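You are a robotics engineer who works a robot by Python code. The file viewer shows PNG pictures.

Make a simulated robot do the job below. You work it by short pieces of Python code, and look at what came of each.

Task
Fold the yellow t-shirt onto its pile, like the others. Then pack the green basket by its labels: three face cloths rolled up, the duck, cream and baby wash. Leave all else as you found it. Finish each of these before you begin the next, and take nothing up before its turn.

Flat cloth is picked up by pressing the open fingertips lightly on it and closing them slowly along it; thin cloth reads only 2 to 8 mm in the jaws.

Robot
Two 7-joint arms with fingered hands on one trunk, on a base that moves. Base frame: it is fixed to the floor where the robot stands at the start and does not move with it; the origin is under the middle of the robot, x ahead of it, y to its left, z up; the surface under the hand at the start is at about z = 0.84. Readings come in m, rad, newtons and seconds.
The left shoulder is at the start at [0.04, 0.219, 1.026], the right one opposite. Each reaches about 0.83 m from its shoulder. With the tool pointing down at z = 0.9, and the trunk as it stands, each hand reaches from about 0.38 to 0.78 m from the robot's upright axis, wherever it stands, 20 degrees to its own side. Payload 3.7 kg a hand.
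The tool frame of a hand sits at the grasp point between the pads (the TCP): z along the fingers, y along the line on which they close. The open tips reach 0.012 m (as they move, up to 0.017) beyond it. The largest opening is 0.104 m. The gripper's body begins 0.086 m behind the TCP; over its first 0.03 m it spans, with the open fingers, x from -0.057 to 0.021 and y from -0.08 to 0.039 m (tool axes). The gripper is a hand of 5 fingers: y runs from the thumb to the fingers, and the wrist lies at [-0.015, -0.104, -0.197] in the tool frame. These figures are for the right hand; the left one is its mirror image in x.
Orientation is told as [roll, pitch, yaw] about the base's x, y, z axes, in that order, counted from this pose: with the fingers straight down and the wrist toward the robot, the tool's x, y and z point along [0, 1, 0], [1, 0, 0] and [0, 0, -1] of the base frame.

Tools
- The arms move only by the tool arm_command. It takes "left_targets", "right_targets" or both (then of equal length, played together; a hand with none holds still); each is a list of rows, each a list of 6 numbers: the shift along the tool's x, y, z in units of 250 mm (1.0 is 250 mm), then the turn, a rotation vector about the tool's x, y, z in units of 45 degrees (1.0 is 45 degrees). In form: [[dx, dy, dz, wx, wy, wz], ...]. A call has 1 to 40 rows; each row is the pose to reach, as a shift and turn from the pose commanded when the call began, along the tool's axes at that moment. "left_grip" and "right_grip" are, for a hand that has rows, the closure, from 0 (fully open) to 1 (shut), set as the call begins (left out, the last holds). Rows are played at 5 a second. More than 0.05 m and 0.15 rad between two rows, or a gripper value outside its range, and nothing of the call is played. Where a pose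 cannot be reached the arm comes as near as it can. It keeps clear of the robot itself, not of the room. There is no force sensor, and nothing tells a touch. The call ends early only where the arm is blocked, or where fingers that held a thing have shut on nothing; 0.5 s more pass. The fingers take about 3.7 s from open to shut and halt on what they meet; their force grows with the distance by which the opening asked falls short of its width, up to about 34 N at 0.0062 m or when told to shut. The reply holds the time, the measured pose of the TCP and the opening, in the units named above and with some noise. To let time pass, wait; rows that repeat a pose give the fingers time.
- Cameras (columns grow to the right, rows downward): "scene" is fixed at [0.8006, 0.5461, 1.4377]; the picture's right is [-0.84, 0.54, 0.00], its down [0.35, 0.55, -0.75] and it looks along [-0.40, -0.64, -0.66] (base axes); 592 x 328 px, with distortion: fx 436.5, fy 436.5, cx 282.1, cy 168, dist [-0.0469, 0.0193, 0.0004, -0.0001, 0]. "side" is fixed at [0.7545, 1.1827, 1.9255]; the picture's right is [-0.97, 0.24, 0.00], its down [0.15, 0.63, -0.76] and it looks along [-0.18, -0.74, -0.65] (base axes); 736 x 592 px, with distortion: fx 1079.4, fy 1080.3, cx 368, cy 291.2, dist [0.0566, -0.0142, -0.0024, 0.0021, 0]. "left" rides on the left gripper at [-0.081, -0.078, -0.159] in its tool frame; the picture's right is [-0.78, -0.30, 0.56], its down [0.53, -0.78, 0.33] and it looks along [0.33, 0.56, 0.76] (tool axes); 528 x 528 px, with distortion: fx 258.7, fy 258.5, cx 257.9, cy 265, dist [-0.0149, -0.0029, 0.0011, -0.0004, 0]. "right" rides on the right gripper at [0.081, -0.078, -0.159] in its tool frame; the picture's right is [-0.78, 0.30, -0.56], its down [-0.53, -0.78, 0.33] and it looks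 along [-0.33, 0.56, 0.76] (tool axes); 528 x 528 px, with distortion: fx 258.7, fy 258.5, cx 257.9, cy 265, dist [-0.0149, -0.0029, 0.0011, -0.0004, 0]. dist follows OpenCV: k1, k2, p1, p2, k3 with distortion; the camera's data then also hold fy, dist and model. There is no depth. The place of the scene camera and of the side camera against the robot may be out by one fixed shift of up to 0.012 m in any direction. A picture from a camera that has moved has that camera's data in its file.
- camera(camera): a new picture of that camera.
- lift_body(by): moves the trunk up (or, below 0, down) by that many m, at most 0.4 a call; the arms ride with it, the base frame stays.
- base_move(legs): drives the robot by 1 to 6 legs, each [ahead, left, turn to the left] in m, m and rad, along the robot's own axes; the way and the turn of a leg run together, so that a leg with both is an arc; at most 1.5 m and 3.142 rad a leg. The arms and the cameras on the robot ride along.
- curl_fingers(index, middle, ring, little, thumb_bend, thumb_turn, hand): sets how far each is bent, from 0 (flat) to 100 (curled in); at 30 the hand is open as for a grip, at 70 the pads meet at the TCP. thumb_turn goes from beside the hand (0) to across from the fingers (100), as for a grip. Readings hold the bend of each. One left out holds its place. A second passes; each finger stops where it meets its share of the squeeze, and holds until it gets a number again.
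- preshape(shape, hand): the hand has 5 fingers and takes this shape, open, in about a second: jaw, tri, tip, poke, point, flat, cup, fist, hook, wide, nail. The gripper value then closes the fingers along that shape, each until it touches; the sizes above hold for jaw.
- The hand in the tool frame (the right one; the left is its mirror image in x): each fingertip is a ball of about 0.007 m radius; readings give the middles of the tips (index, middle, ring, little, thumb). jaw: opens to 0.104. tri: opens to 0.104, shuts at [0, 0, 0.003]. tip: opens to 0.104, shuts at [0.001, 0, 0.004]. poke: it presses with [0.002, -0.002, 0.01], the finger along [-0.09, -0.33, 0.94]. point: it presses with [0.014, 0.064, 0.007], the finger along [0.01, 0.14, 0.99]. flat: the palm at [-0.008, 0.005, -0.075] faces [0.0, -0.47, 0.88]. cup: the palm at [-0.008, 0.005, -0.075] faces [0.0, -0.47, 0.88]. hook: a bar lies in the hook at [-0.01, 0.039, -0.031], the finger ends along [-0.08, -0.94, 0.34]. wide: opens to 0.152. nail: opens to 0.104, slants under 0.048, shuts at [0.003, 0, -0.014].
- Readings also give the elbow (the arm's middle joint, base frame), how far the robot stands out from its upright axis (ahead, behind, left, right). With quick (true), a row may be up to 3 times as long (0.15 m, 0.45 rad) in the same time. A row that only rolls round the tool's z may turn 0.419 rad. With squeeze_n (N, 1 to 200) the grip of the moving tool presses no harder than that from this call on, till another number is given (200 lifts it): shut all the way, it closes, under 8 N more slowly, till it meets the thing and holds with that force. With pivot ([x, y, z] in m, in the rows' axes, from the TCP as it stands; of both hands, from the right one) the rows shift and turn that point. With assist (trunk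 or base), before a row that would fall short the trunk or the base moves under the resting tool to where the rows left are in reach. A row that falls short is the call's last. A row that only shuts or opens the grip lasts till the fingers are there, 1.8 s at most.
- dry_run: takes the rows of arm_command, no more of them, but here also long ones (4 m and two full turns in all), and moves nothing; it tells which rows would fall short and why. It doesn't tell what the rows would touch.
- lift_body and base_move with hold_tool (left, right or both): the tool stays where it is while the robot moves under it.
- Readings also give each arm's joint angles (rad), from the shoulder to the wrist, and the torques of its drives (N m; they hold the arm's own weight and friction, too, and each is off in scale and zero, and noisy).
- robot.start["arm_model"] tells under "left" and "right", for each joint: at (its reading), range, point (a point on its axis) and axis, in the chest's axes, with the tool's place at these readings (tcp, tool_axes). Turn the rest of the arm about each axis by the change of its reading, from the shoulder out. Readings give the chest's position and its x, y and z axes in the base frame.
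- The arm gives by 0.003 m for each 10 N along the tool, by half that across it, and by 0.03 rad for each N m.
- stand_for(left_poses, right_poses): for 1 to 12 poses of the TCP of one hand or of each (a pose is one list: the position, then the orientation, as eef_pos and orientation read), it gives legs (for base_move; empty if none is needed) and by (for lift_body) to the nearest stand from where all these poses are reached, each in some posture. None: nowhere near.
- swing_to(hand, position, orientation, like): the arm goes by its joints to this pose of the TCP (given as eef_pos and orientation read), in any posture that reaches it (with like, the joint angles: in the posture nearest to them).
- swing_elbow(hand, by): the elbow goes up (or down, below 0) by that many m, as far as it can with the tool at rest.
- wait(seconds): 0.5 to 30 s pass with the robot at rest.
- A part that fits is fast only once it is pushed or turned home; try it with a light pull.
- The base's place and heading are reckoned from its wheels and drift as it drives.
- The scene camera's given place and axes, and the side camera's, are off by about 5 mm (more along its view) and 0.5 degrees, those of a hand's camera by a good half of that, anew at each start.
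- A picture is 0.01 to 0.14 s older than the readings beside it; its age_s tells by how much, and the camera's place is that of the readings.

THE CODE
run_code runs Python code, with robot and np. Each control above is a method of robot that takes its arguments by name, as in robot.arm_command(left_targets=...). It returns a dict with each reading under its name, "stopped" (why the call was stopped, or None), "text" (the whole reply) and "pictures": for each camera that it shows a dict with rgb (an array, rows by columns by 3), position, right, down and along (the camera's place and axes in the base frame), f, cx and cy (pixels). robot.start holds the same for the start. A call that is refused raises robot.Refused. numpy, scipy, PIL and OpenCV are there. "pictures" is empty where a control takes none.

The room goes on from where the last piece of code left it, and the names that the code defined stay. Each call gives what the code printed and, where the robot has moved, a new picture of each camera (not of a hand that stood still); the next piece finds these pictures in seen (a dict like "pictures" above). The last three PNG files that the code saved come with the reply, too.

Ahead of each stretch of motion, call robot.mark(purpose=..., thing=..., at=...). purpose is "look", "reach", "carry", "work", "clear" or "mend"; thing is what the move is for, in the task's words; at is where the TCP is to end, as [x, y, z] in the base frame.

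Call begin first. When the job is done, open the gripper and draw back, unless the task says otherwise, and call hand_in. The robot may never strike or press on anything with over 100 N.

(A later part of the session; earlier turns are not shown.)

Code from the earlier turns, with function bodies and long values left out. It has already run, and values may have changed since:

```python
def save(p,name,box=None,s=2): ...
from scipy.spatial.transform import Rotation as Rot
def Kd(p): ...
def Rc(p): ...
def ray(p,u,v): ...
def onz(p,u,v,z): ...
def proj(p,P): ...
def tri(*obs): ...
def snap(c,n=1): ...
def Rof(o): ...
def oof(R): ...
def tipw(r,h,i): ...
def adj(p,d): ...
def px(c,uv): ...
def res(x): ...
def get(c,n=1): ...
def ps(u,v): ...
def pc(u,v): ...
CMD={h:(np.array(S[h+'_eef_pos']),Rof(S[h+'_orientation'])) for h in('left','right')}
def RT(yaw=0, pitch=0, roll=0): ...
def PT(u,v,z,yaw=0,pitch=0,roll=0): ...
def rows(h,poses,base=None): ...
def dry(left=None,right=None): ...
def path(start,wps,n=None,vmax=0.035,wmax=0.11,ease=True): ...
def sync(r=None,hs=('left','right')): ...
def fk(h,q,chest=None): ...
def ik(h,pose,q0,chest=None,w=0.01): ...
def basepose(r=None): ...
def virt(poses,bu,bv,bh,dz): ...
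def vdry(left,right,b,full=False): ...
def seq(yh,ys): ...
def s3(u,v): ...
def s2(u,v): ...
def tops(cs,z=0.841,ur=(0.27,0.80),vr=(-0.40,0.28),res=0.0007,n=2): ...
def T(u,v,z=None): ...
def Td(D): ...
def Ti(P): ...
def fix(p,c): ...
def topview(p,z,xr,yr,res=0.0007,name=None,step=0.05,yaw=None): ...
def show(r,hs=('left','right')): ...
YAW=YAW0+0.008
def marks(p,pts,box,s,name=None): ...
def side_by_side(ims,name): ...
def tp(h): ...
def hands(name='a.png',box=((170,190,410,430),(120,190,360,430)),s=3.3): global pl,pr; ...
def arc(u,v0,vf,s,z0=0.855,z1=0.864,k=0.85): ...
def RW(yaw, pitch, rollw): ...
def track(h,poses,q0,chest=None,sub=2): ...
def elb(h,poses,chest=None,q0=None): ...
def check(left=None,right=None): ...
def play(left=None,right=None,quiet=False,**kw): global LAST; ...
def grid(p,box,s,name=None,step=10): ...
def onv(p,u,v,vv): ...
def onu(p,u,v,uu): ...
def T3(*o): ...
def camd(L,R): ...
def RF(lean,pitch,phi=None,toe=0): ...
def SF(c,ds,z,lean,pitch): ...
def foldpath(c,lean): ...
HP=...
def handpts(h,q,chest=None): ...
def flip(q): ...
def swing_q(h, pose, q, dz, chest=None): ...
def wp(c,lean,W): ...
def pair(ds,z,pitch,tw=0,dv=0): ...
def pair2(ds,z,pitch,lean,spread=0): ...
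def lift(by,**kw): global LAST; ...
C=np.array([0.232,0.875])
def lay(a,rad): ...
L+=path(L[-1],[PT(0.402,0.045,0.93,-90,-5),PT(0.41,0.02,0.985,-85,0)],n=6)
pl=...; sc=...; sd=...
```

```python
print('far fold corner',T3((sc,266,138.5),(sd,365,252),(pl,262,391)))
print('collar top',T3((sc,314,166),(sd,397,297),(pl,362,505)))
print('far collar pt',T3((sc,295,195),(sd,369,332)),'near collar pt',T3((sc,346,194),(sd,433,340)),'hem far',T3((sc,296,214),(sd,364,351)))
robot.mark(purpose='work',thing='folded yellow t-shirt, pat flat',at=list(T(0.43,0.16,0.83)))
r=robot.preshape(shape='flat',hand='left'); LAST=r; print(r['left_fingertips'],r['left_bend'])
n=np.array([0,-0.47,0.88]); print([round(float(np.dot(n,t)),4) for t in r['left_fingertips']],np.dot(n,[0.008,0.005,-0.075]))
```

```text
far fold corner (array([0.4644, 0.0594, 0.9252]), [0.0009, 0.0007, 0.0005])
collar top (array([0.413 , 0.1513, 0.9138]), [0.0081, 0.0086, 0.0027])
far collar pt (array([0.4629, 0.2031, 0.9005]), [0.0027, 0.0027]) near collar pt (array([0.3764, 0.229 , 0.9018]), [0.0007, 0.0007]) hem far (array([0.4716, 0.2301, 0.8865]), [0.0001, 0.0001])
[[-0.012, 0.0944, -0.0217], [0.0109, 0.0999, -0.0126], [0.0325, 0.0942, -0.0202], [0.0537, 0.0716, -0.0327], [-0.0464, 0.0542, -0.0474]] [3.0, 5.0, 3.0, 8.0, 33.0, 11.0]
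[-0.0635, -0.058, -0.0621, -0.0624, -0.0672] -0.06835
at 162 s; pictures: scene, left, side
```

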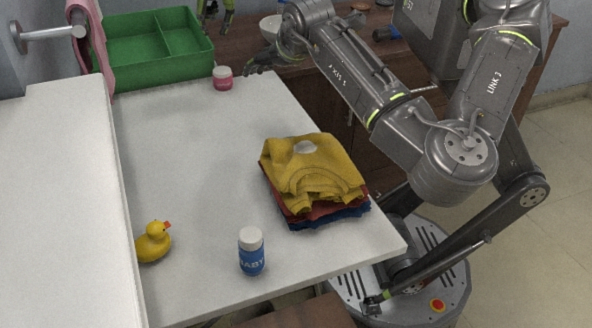

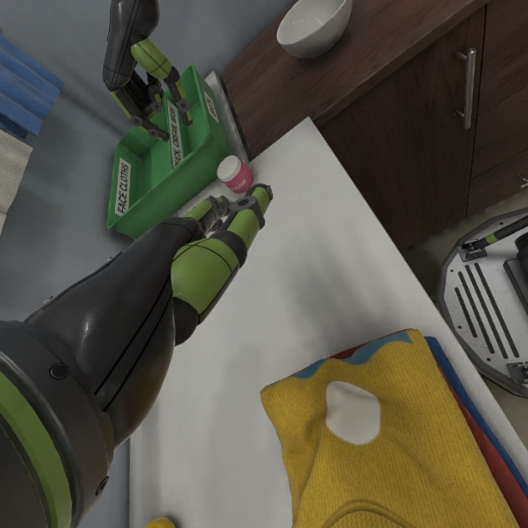

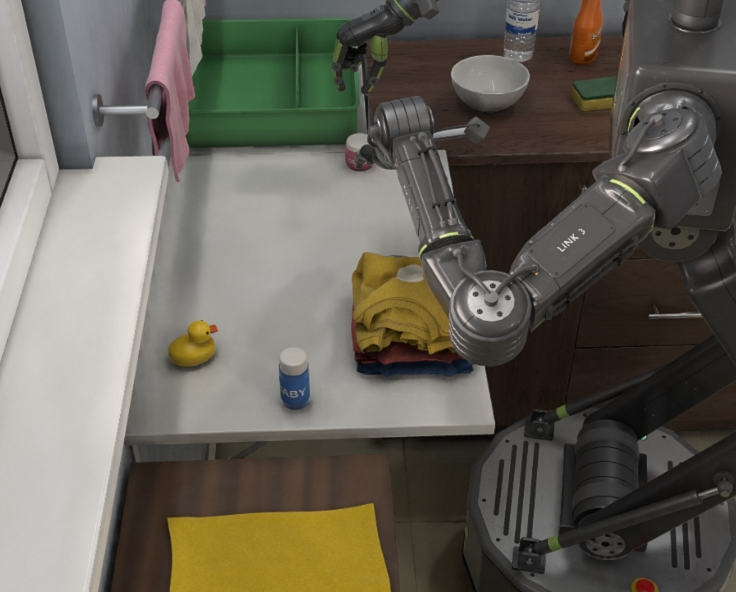

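```python
Fp=np.array([0.011,0.10,-0.0126])+0.007*n
def FL(u,v,z,yaw=-90,pitch=33):
    Q=RT(yaw,pitch); return (T(u,v,z)-Q@Fp,Q)
print(Ti(CMD['left'][0]+CMD['left'][1]@Fp))
L=path(CMD['left'],[FL(0.44,0.02,0.965,-88,22),FL(0.444,0.052,0.935),FL(0.444,0.054,0.876)],n=16)
o=elb('left',L); print(handpts('left',o[-1][0])[0][[6,7,8]].round(3))
if check(L):
    r=play(L); sc=get('scene',2); sd=get('side',2); print(r['left_fingertips'])
    side_by_side([grid(sc,(230,100,400,260),5),grid(sd,(320,220,500,420),4)],'a.png')
```

```text
[ 0.4294 -0.0754  0.9914]
left elbow lowest [0.2047 0.4574 1.0253] last [0.2047 0.4574 1.0253] v range 0.4042 0.4792 wrist last [0.448  0.3266 0.9263] maxerr 0.0000 q [ 0.27  1.08 -0.67  1.59  2.42 -0.96 -1.71]
[[0.352 0.284 0.909]
 [0.323 0.284 0.909]
 [0.448 0.326 0.926]]
left elbow lowest [0.2047 0.4574 1.0253] last [0.2047 0.4574 1.0253] v range 0.4042 0.4792 wrist last [0.448  0.3266 0.9263] maxerr 0.0000 q [ 0.27  1.08 -0.67  1.59  2.42 -0.96 -1.71]
every row is in reach
left T [0.4338 0.1309 0.8311] err [ 0.0008 -0.0007  0.0132] ang [0.5 0.5 0.1] w 0.0 elbow [0.2058 0.462  1.0308] 
   q [0.283, 1.1, -0.656, 1.628, 2.41, -0.951, -1.656] tau [-1.91, 11.04, -1.91, -1.73, -4.13, 0.64, -1.04] 
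   idx [-0.0118, 0.096, -0.0253] [0.4229 0.0637 0.9043] th [-0.0398, 0.0575, -0.0486] [0.3948 0.1086 0.9034] [0.0, 0.0, 0.0, 0.0, 70.0, 0.0]
[[-0.0118, 0.096, -0.0253], [0.011, 0.1057, -0.0204], [0.0328, 0.0983, -0.0244], [0.0553, 0.0762, -0.0362], [-0.0398, 0.0575, -0.0486]]
at 166 s; pictures: scene, left, side, a.png
```

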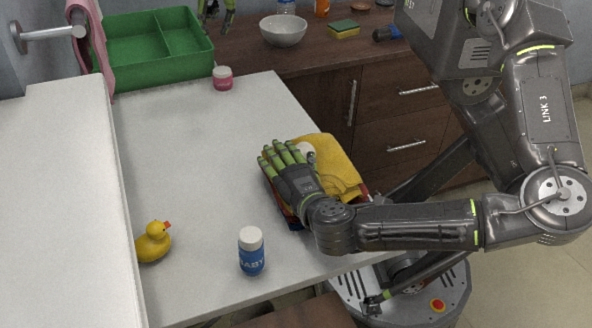

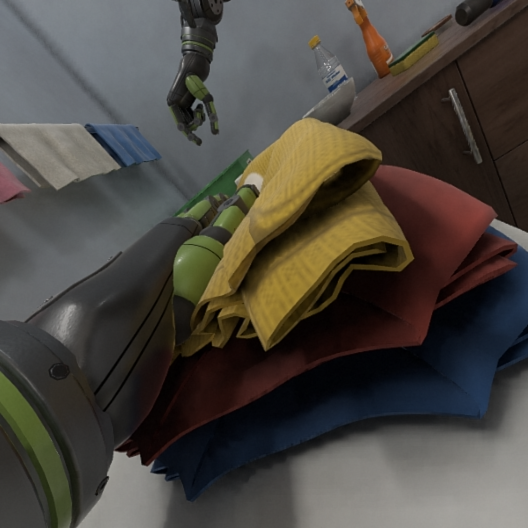

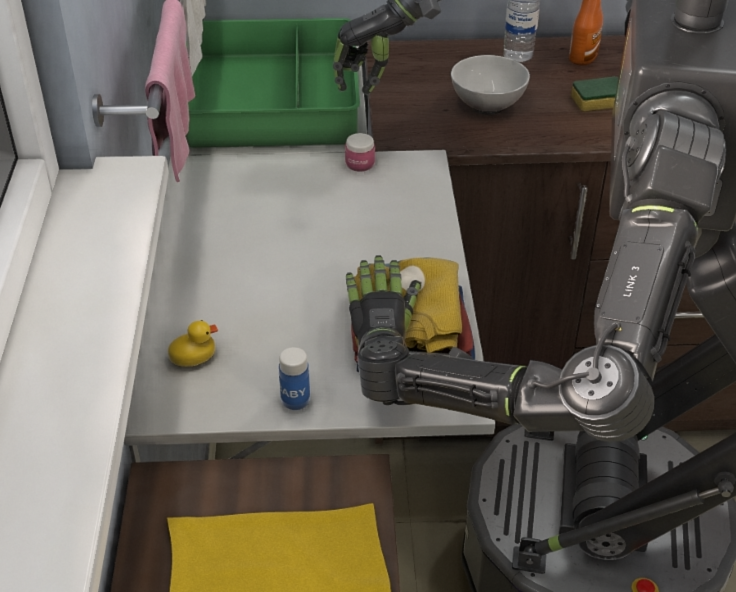

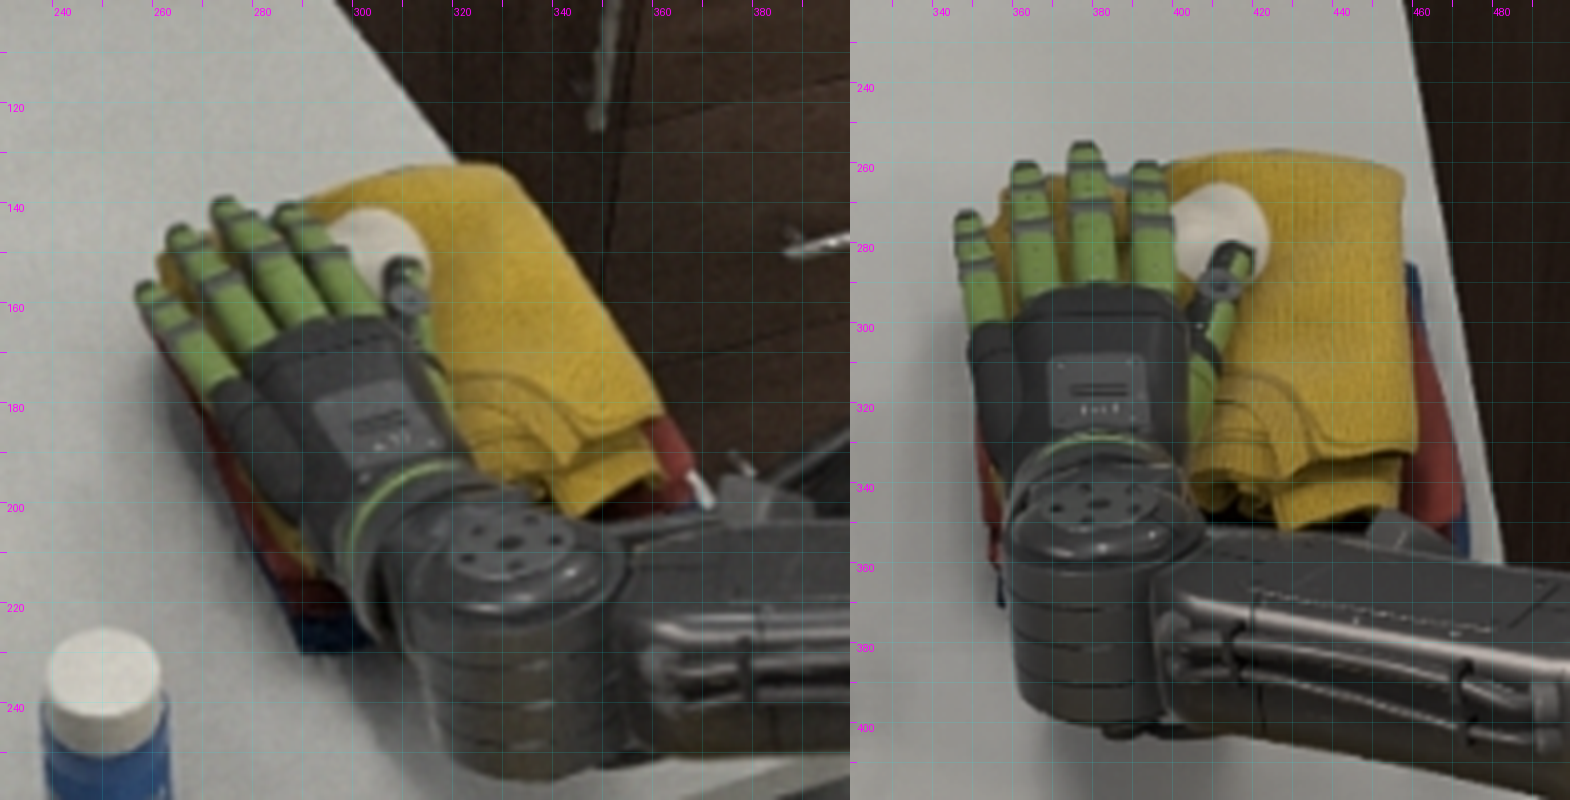

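```python
L=path(CMD['left'],[FL(0.444,0.054,0.925,-90,31),FL(0.40,0.052,0.94,-90,29),FL(0.36,0.05,0.925,-90,29),FL(0.358,0.05,0.878,-90,29)],n=14)
if check(L):
    r=play(L)
    L=path(CMD['left'],[FL(0.358,0.05,0.93,-90,27),FL(0.40,-0.02,1.0,-80,10)],n=9)
    r=play(L,quiet=True); sc=get('scene',3); sd=get('side',3); pl=get('left',2)
    side_by_side([grid(sc,(230,100,400,260),5),grid(sd,(320,220,500,420),4)],'a.png')
```

```text
left elbow lowest [0.2032 0.4601 1.0316] last [0.1698 0.4944 1.0822] v range 0.4601 0.5029 wrist last [0.362  0.3184 0.9472] maxerr 0.0000 q [ 0.02  1.31 -0.65  1.94  2.49 -0.69 -1.77]
every row is in reach
left T [0.3467 0.1312 0.8279] err [-0.0003 -0.0003  0.0024] ang [-0.1 -0.1  0.1] w 0.0 elbow [0.1714 0.4981 1.0851] 
   q [0.016, 1.323, -0.644, 1.969, 2.501, -0.674, -1.772] tau [1.26, 12.05, 3.69, 2.08, 0.03, 0.16, -0.26] 
   idx [-0.0122, 0.0969, -0.0265] [0.3345 0.0594 0.8982] th [-0.0413, 0.0575, -0.047] [0.3054 0.1037 0.8969] [0.0, 0.0, 0.0, 0.0, 32.0, 0.0]
at 172 s; pictures: scene, left, side, a.png
```

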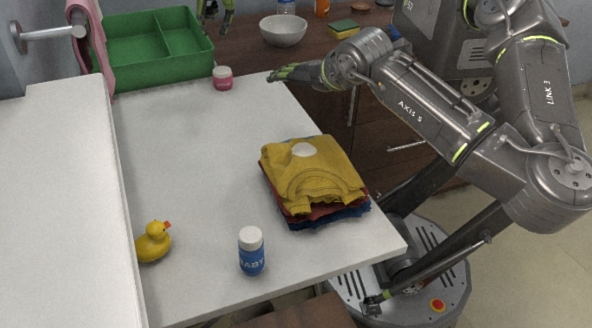

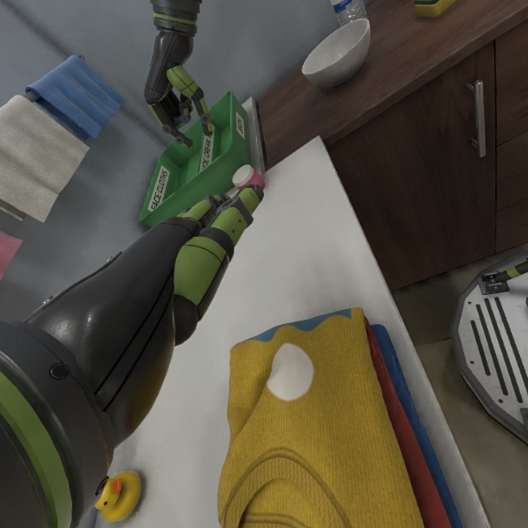

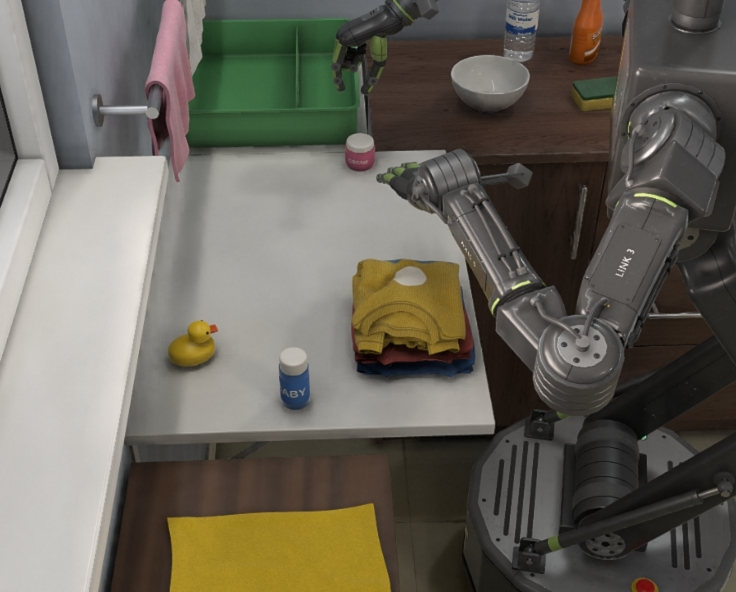

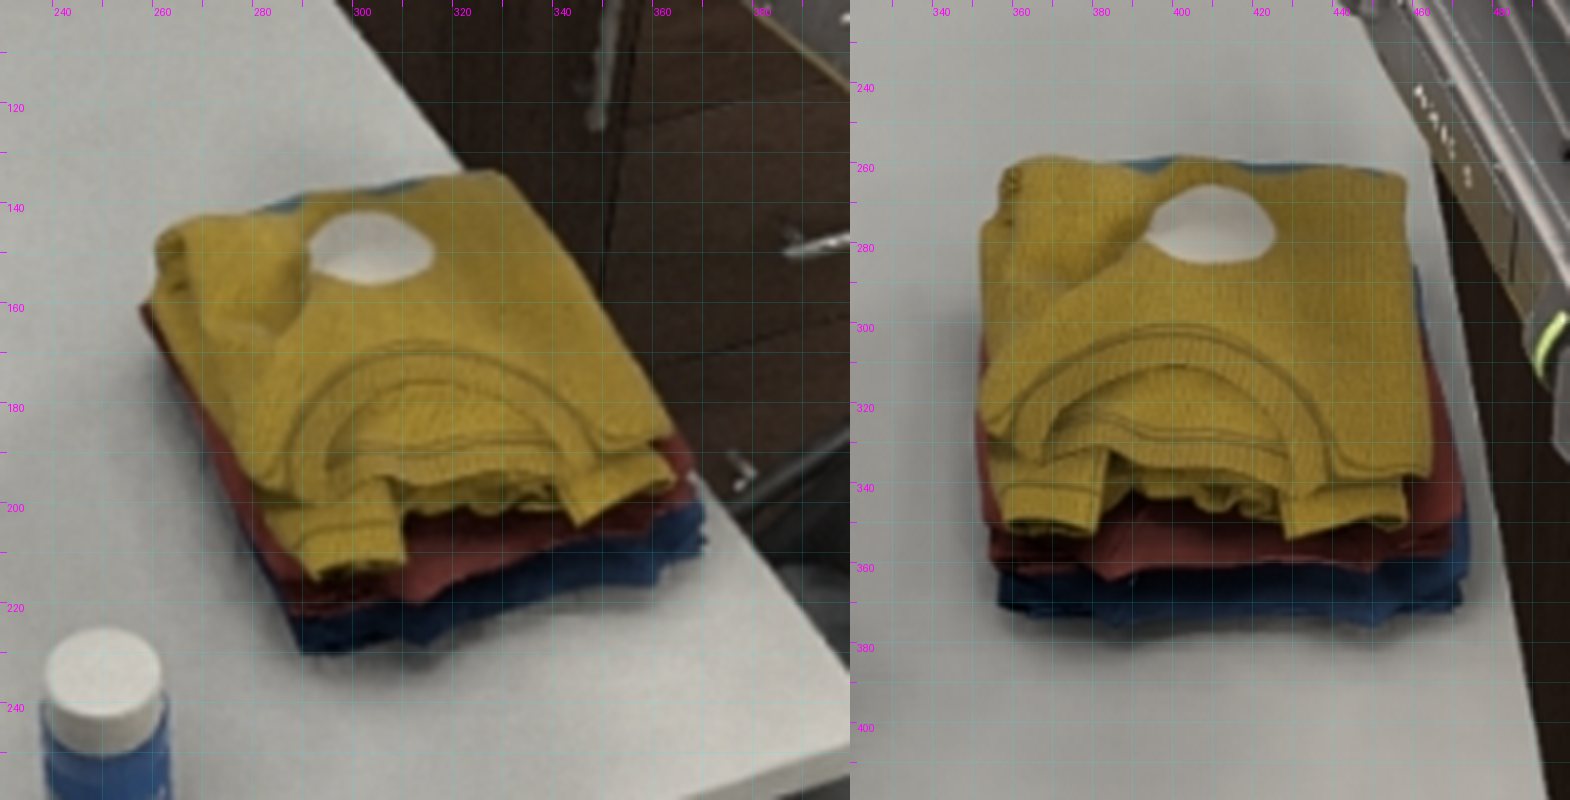

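```python
print('fold far',T3((sc,266,144),(sd,364,260),(pl,231,348)),'fold near',T3((sc,329,134),(sd,457,263),(pl,361,309)))
print('hem far',T3((sc,293,215),(sd,359,352)),'hem near',T3((sc,365,196),(sd,459,350)))
def RS(h,toe=40,lean=50,pitch=0):
    # side grip: toed out, leaned outward about the pinch axis, then pitched about the table's v axis
    s=1 if h=='left' else -1
    Q=RT(s*toe,0,-s*lean); vax=np.r_[-np.sin(YAW),np.cos(YAW),0]
    return Rot.from_rotvec(-vax*np.radians(pitch)).as_matrix()@Q
def PS(h,u,v,z,**k): return (T(u,v,z),RS(h,**k))
for h in('left','right'): print(h,Td(RS(h).T),Td(RS(h)@(HP[h][-1])))
L=path(CMD['left'],[PT(0.50,0.10,1.04,-30,10,-20),PS('left',0.65,0.12,1.11)],n=20)
R=path(CMD['right'],[PS('right',0.65,-0.165,1.11)],n=20)
print(camd(L,R)); check(L,R)
```

```text
fold far (array([0.4648, 0.0544, 0.9079]), [0.0009, 0.0013, 0.0014]) fold near (array([0.3235, 0.0511, 0.8931]), [0.0004, 0.0011, 0.0011])
hem far (array([0.4784, 0.2327, 0.8882]), [0.0007, 0.0007]) hem near (array([0.3403, 0.2357, 0.8892]), [0.0002, 0.0002])
left [[-0.4132  0.4924 -0.766 ]
 [ 0.766   0.6428  0.    ]
 [ 0.4924 -0.5868 -0.6428]] [-0.1829  0.0561  0.1151]
right [[ 0.4132  0.4924  0.766 ]
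 [ 0.766  -0.6428  0.    ]
 [ 0.4924  0.5868 -0.6428]] [-0.1829 -0.0561  0.1151]
[0.41 0.41 0.4  0.39 0.38 0.38 0.37 0.36 0.35 0.34 0.34 0.33 0.33 0.32
 0.32 0.31 0.31 0.3  0.3  0.29]
left elbow lowest [0.3291 0.3744 1.0585] last [0.3291 0.3744 1.0585] v range 0.3744 0.4683 wrist last [0.4667 0.176  1.2253] maxerr 0.0000 q [ 0.97  0.8  -0.56  1.92  0.53 -1.47  1.83]
right elbow lowest [ 0.2413 -0.4083  1.2401] last [ 0.2413 -0.4083  1.2401] v range -0.5106 -0.4083 wrist last [ 0.4666 -0.2209  1.2253] maxerr 0.0000 q [ 1.81  0.46 -1.77  1.48  0.95 -0.78  2.16]
every row is in reach
at 172 s; pictures: scene, side
```

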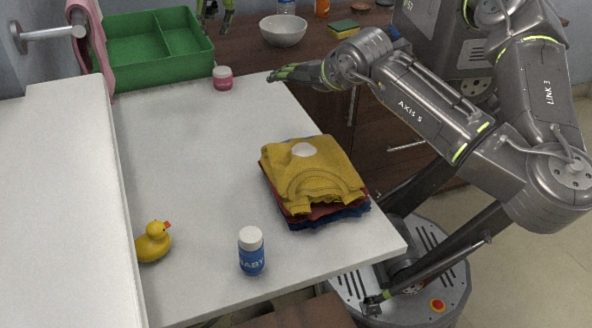

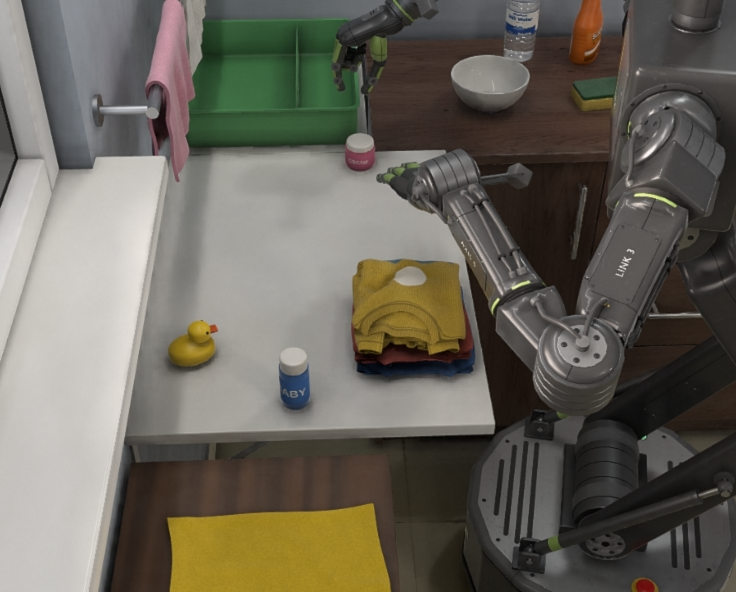

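```python
import inspect
sc=get('scene',3); sd=get('side',3)
save(sc,'sc.png',None,2); save(sd,'sd.png',None,2)
```

```text
at 172 s; pictures: sc.png, sd.png
```

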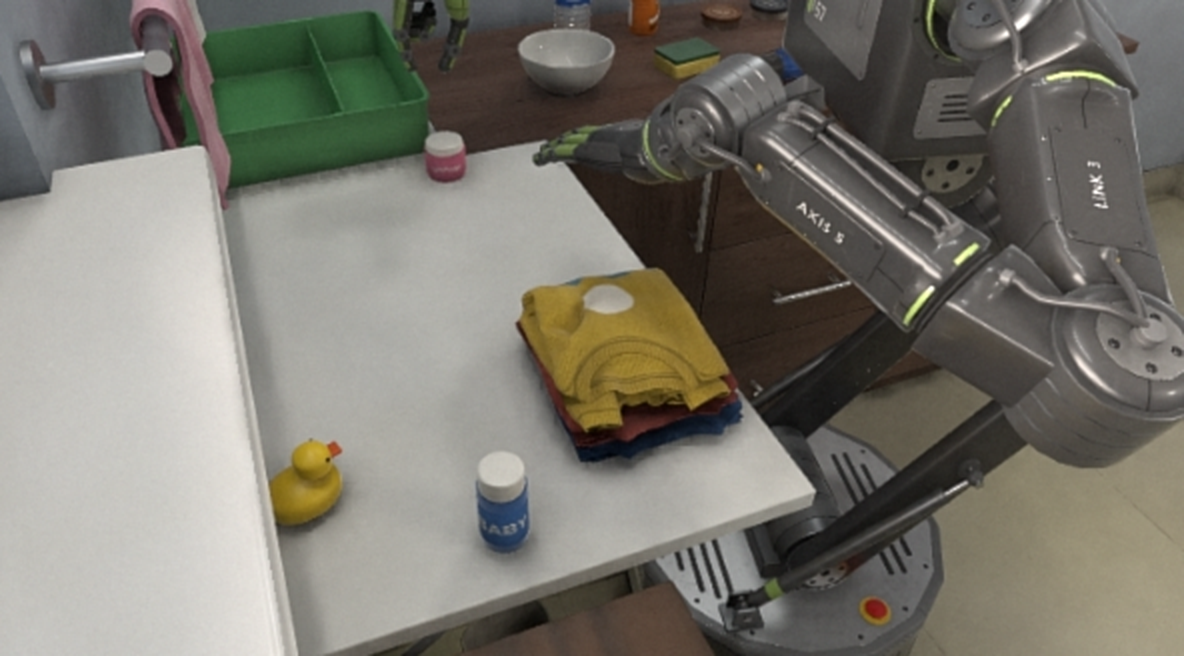

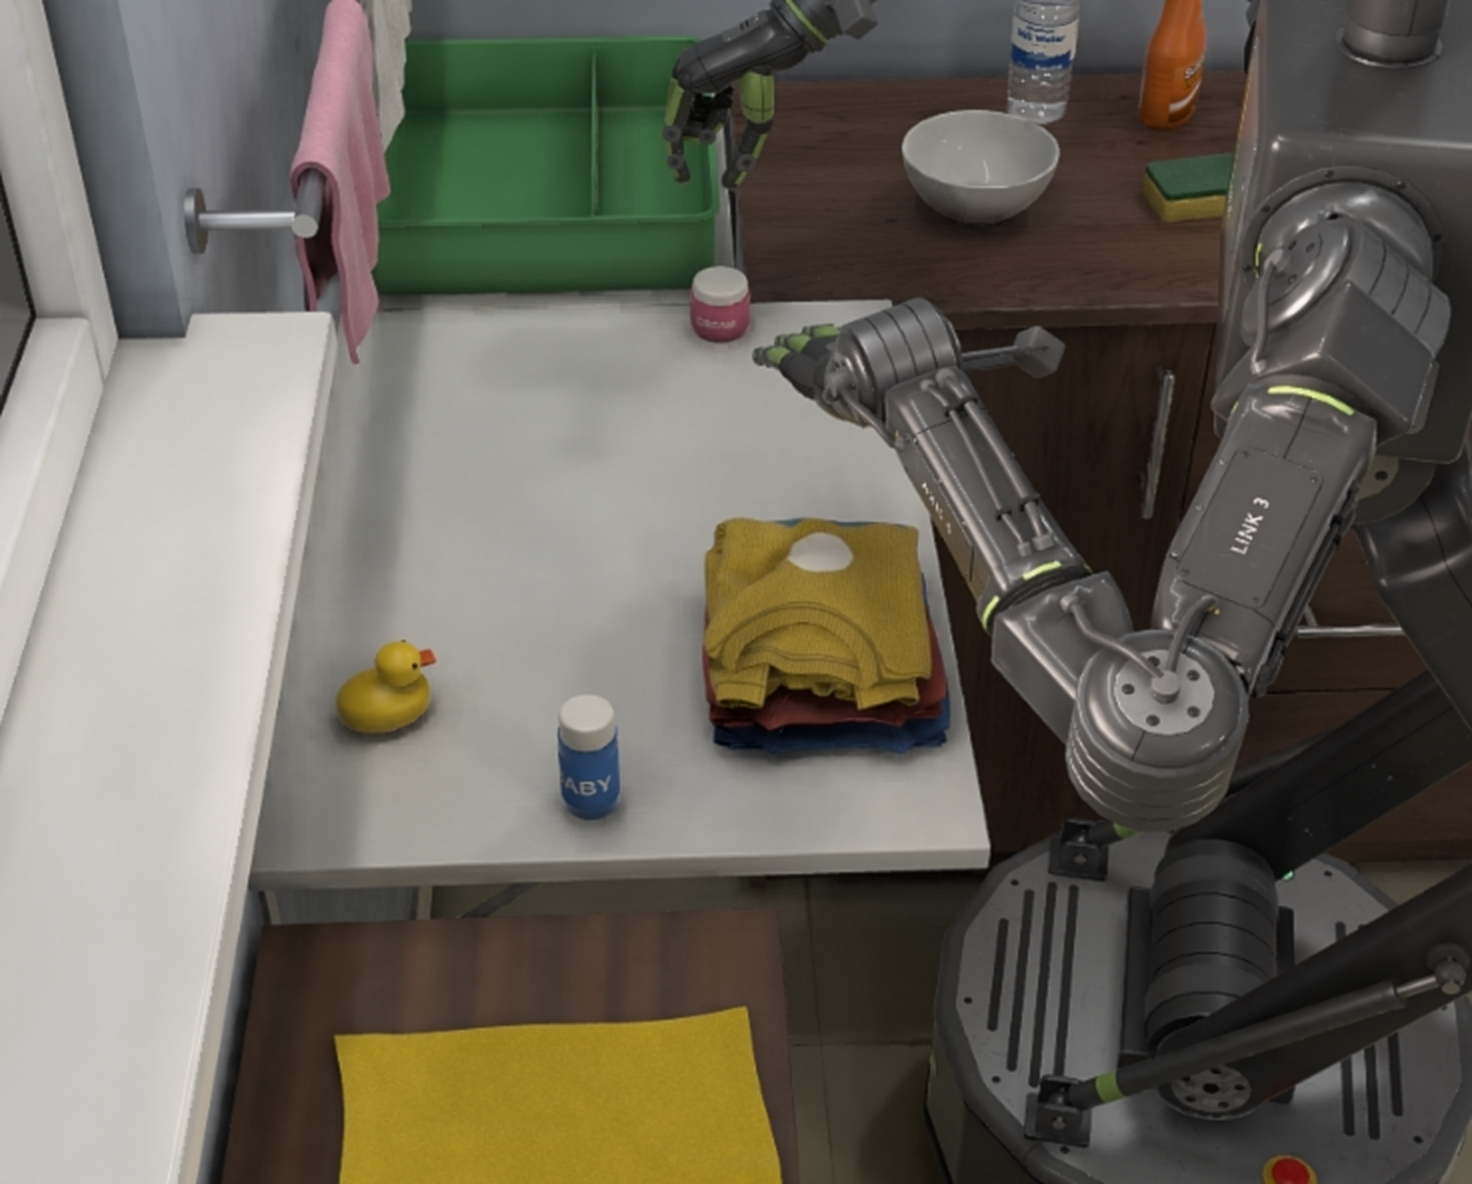

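```python
robot.mark(purpose='reach',thing='pink face cloth',at=list(T(0.65,0.12,1.11)))
r=robot.preshape(shape='tip',hand='left'); LAST=r
L=path(CMD['left'],[PT(0.50,0.10,1.04,-30,10,-20),PS('left',0.65,0.12,1.11)],n=20)
R=path(CMD['right'],[PS('right',0.65,-0.165,1.11)],n=20)
if check(L,R):
    r=play(L,R,left_grip=0.78,right_grip=0.78)
    for h in ('left','right'):
        print(h,[np.round(Ti(tipw(r,h,i)),4).tolist() for i in range(5)])
    hands('a.png',box=((0,0,528,528),(0,0,528,528)),s=1.7)
```

```text
left elbow lowest [0.3291 0.3742 1.0582] last [0.3291 0.3742 1.0582] v range 0.3742 0.4682 wrist last [0.4667 0.1759 1.2253] maxerr 0.0000 q [ 0.97  0.8  -0.56  1.92  0.53 -1.47  1.83]
right elbow lowest [ 0.2409 -0.4077  1.2403] last [ 0.2409 -0.4077  1.2403] v range -0.51 -0.4077 wrist last [ 0.4666 -0.2209  1.2253] maxerr 0.0000 q [ 1.81  0.46 -1.77  1.47  0.95 -0.78  2.16]
every row is in reach
left T [0.6498 0.121  1.1099] err [-0.0002  0.001  -0.0001] ang [-0.2  0.1  0. ] w 0.0252 elbow [0.3295 0.3747 1.0572] 
   q [0.962, 0.796, -0.55, 1.932, 0.532, -1.48, 1.827] tau [8.04, 5.5, 6.57, 2.66, -0.83, 0.65, -0.31] 
   idx [-0.0006, 0.0179, 0.004] [0.6658 0.1298 1.1077] th [0.0, -0.0187, 0.0024] [0.6367 0.1076 1.1084] [62.0, 93.0, 95.0, 96.0, 61.0, 100.0]
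right T [ 0.6494 -0.1649  1.1119] err [-0.0006  0.0001  0.0019] ang [-0.2 -0.2 -0.3] w 0.0229 elbow [ 0.2385 -0.4105  1.2401] 
   q [1.813, 0.476, -1.756, 1.497, 0.937, -0.801, 2.166] tau [16.32, 0.7, 6.3, -1.65, -0.59, 0.61, 0.0] 
   idx [0.0006, 0.0191, 0.0041] [ 0.6663 -0.1746  1.1098] th [-0.0001, -0.0191, 0.0038] [ 0.6367 -0.1504  1.1093] [60.0, 93.0, 95.0, 96.0, 61.0, 100.0]
left [[0.6658, 0.1298, 1.1077], [0.6201, 0.151, 1.1336], [0.6071, 0.161, 1.1262], [0.599, 0.1699, 1.1219], [0.6367, 0.1076, 1.1084]]
right [[0.6663, -0.1746, 1.1098], [0.6204, -0.1943, 1.1348], [0.6065, -0.204, 1.1283], [0.5963, -0.2136, 1.1238], [0.6367, -0.1504, 1.1093]]
at 179 s; pictures: scene, right, left, side, a.png
```

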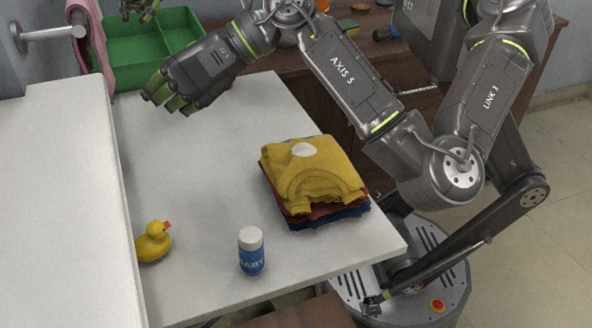

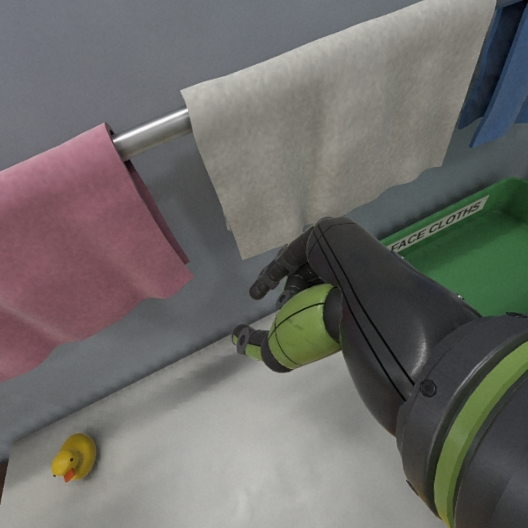

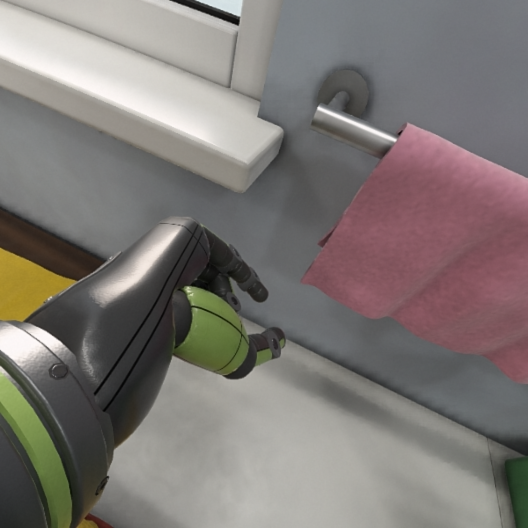

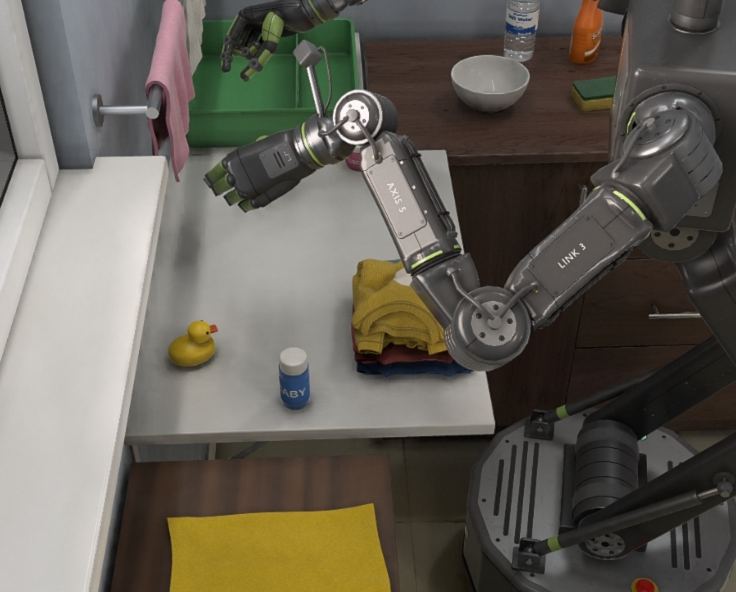

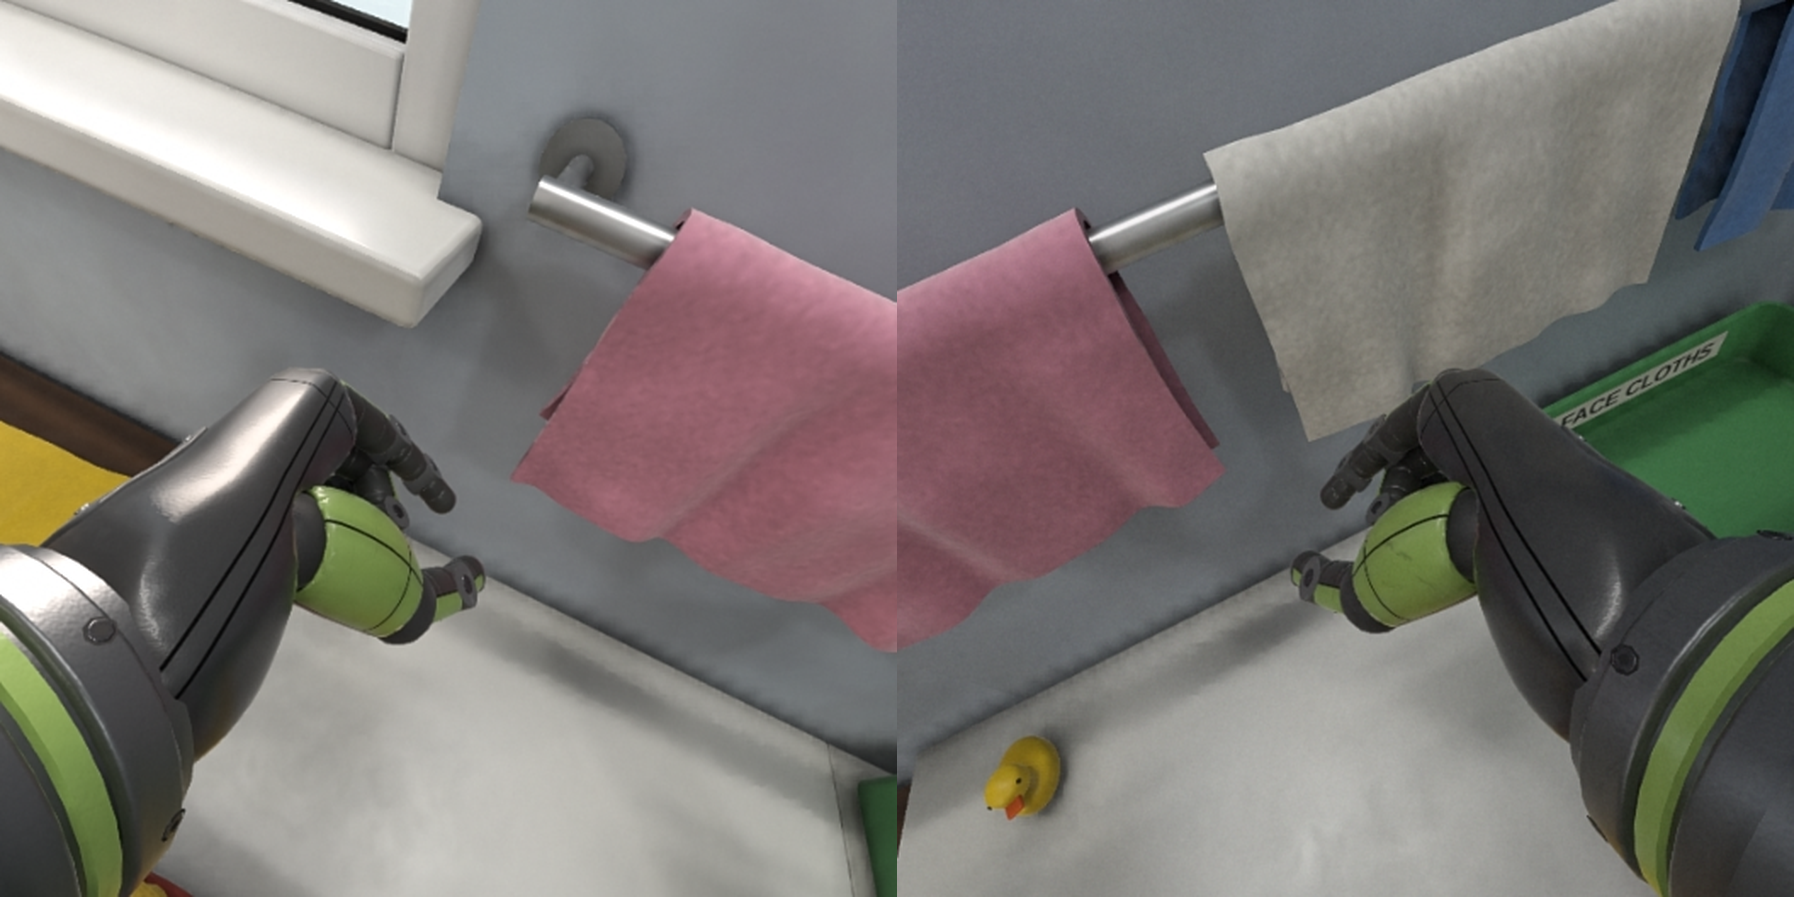

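```python
pl,pr=get('left',3),get('right',3); sc=get('scene',3); sd=get('side',3)
side_by_side([grid(pl,(270,200,390,320),7),grid(pr,(120,200,240,320),7)],'a.png')
side_by_side([grid(sd,(130,60,220,190),7),grid(sc,(55,0,145,115),7)],'b.png')
```

```text
at 179 s; pictures: a.png, b.png
```

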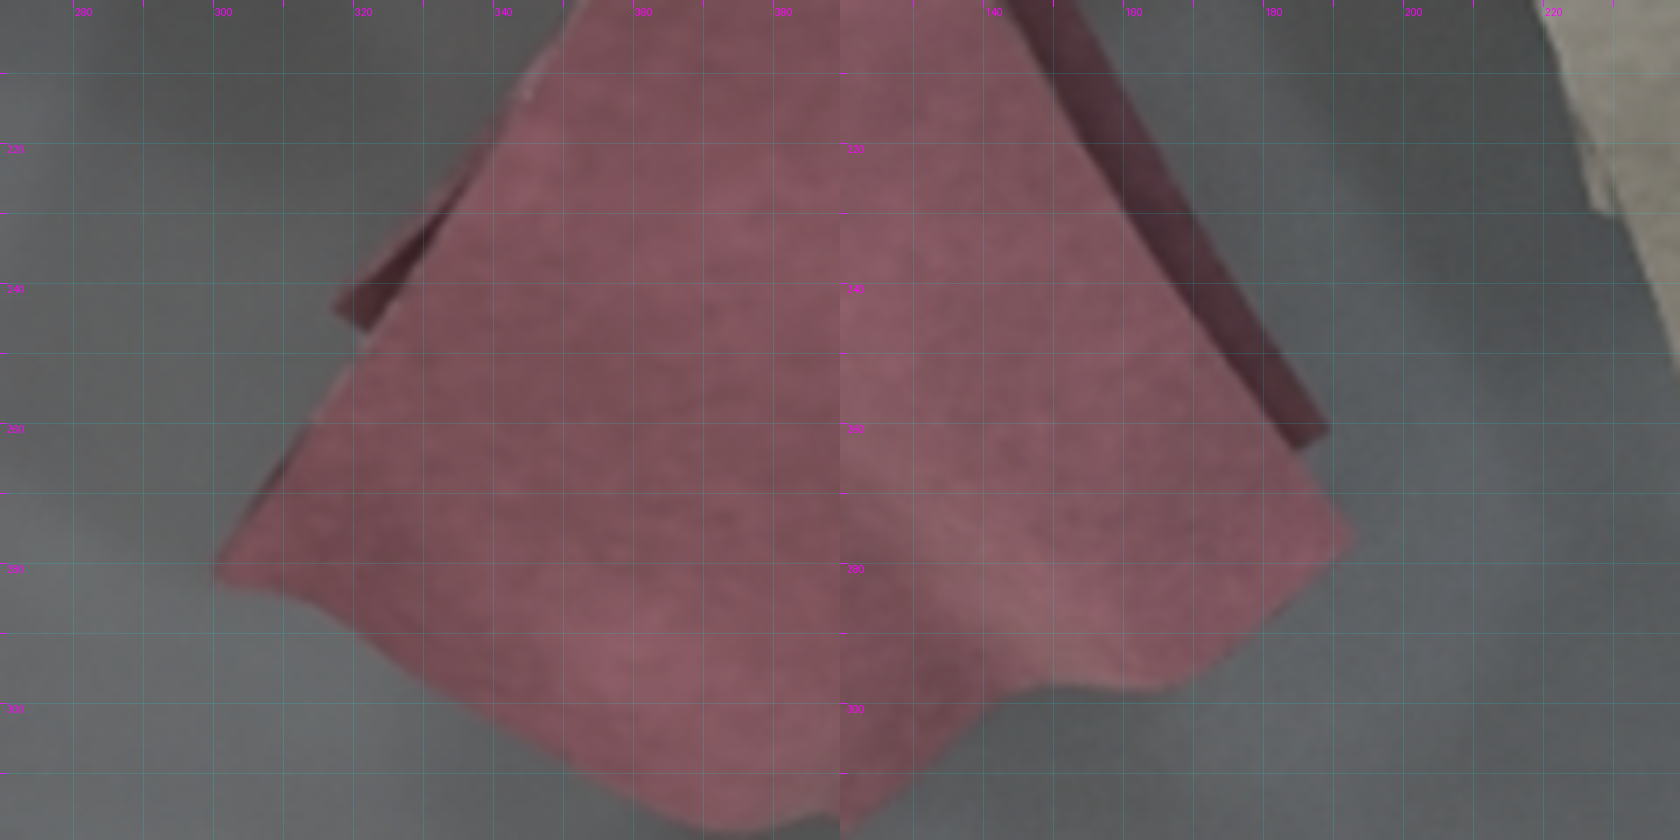

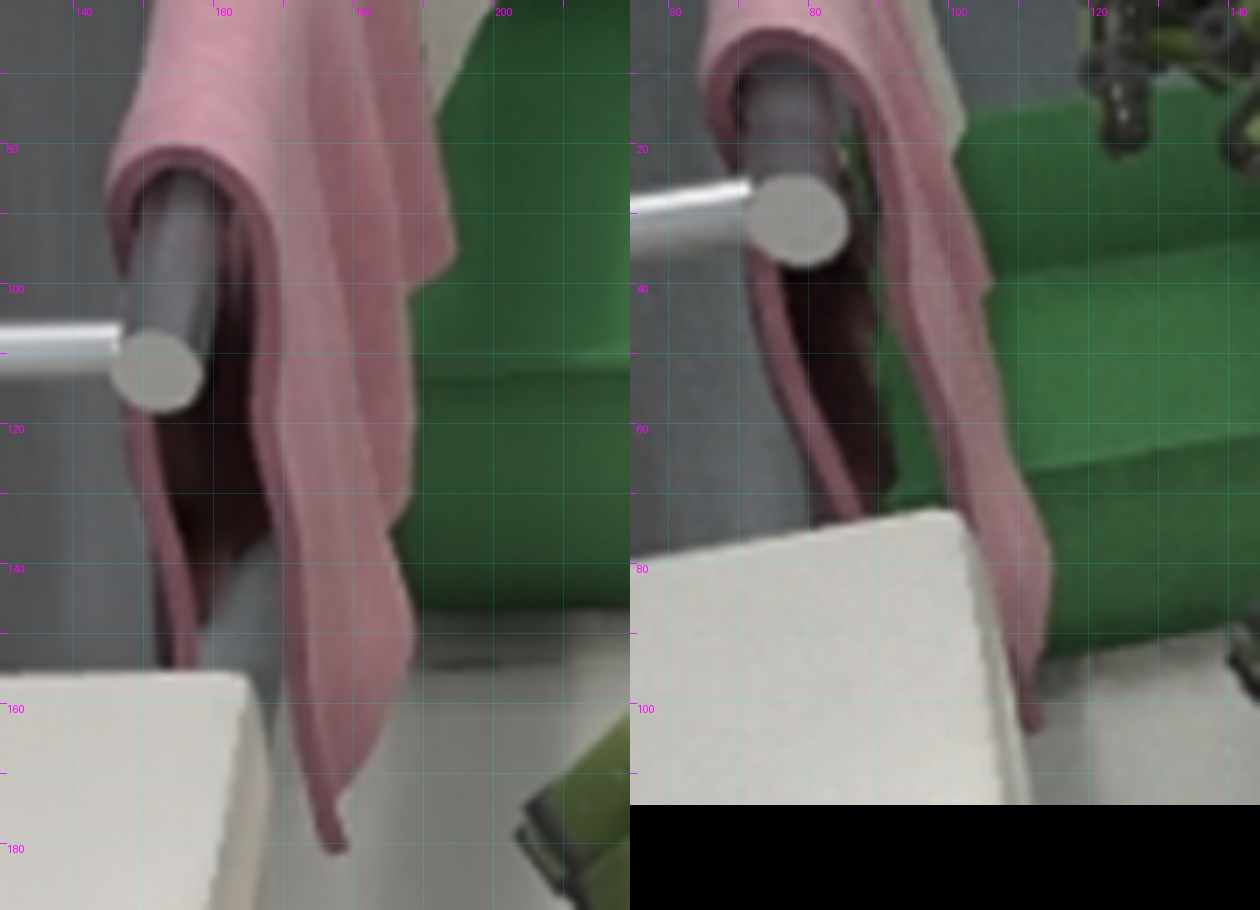

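```python
print('FL',T3((pl,300.8,282),(sd,178.5,181),(sc,113.3,103.8)))
print('FR',T3((pr,193,277),(sd,194.5,96)),T3((pr,193,277),(sc,106,41)))
for u in (0.735,0.745,0.755): print('BL',u,onu(pl,317.5,244,u),'BR',onu(pr,189,261,u))
for px,py in ((155,150),(153,135),(149,120),(145,88),(155,80.5),(168,95),(168,115),(173,145),(175,170)): print(px,py,onv(sd,px,py,0.097))
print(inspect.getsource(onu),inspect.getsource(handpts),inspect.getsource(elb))
print({k:np.shape(v) for k,v in HP.items()} if isinstance(HP,dict) else HP)
```

```text
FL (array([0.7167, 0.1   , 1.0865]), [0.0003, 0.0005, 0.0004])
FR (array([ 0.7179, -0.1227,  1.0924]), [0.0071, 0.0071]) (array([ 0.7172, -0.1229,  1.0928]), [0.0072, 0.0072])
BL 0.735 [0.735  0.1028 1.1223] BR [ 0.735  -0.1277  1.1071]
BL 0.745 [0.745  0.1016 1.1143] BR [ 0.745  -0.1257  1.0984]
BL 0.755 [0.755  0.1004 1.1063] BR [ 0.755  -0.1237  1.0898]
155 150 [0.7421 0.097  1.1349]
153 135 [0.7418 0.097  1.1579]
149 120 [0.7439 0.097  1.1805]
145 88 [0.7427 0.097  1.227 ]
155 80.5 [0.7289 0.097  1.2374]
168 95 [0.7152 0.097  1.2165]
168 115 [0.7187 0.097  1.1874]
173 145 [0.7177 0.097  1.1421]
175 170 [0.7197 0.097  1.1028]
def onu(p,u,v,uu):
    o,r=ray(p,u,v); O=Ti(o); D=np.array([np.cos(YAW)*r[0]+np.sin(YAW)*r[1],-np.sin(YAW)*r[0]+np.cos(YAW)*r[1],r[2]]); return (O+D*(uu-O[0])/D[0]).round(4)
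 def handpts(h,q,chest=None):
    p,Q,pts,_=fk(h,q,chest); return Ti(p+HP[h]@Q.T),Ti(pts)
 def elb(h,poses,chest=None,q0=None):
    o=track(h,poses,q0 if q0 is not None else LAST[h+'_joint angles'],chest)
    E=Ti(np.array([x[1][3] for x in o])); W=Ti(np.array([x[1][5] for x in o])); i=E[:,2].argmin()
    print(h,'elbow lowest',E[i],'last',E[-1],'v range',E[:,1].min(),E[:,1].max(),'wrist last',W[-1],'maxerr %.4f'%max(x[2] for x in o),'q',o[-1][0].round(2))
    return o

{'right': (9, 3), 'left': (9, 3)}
at 179 s; pictures: none, as the robot has not moved
```

```python
print('bump',T3((pr,166,298),(sd,194.5,96),(sc,106,41)))
for u in (0.71,0.715,0.72,0.725,0.73): print(u,onu(pr,193,277,u),onu(pr,184.5,263.5,u),onu(pr,155,221,u),onu(pr,123,163,u))
side_by_side([grid(pr,(0,90,220,400),4)],'a.png')
print(HP)
```

```text
bump (array([ 0.7103, -0.0964,  1.1001]), [0.0004, 0.0017, 0.0016])
0.71 [ 0.71   -0.1276  1.1097] [ 0.71   -0.1284  1.1284] [ 0.71   -0.1288  1.1762] [ 0.71   -0.133   1.2196]
0.715 [ 0.715  -0.1265  1.1048] [ 0.715  -0.1273  1.1241] [ 0.715  -0.1276  1.1733] [ 0.715  -0.132   1.2179]
0.72 [ 0.72   -0.1253  1.0998] [ 0.72   -0.1261  1.1197] [ 0.72   -0.1265  1.1704] [ 0.72   -0.131   1.2163]
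0.725 [ 0.725  -0.1241  1.0949] [ 0.725  -0.125   1.1154] [ 0.725  -0.1254  1.1674] [ 0.725  -0.13    1.2146]
0.73 [ 0.73  -0.123  1.09 ] [ 0.73   -0.1239  1.111 ] [ 0.73   -0.1243  1.1645] [ 0.73   -0.129   1.2129]
{'right': array([[ 0.   ,  0.   ,  0.012],
       [ 0.   ,  0.07 ,  0.   ],
       [ 0.   , -0.068,  0.   ],
       [-0.058,  0.05 , -0.05 ],
       [ 0.024,  0.05 , -0.05 ],
       [-0.058,  0.   , -0.12 ],
       [ 0.081, -0.078, -0.159],
       [ 0.11 , -0.078, -0.159],
       [-0.015, -0.104, -0.197]]), 'left': array([[-0.   ,  0.   ,  0.012],
       [-0.   ,  0.07 ,  0.   ],
       [-0.   , -0.068,  0.   ],
       [ 0.058,  0.05 , -0.05 ],
       [-0.024,  0.05 , -0.05 ],
       [ 0.058,  0.   , -0.12 ],
       [-0.081, -0.078, -0.159],
       [-0.11 , -0.078, -0.159],
       [ 0.015, -0.104, -0.197]])}
at 179 s; pictures: a.png
```

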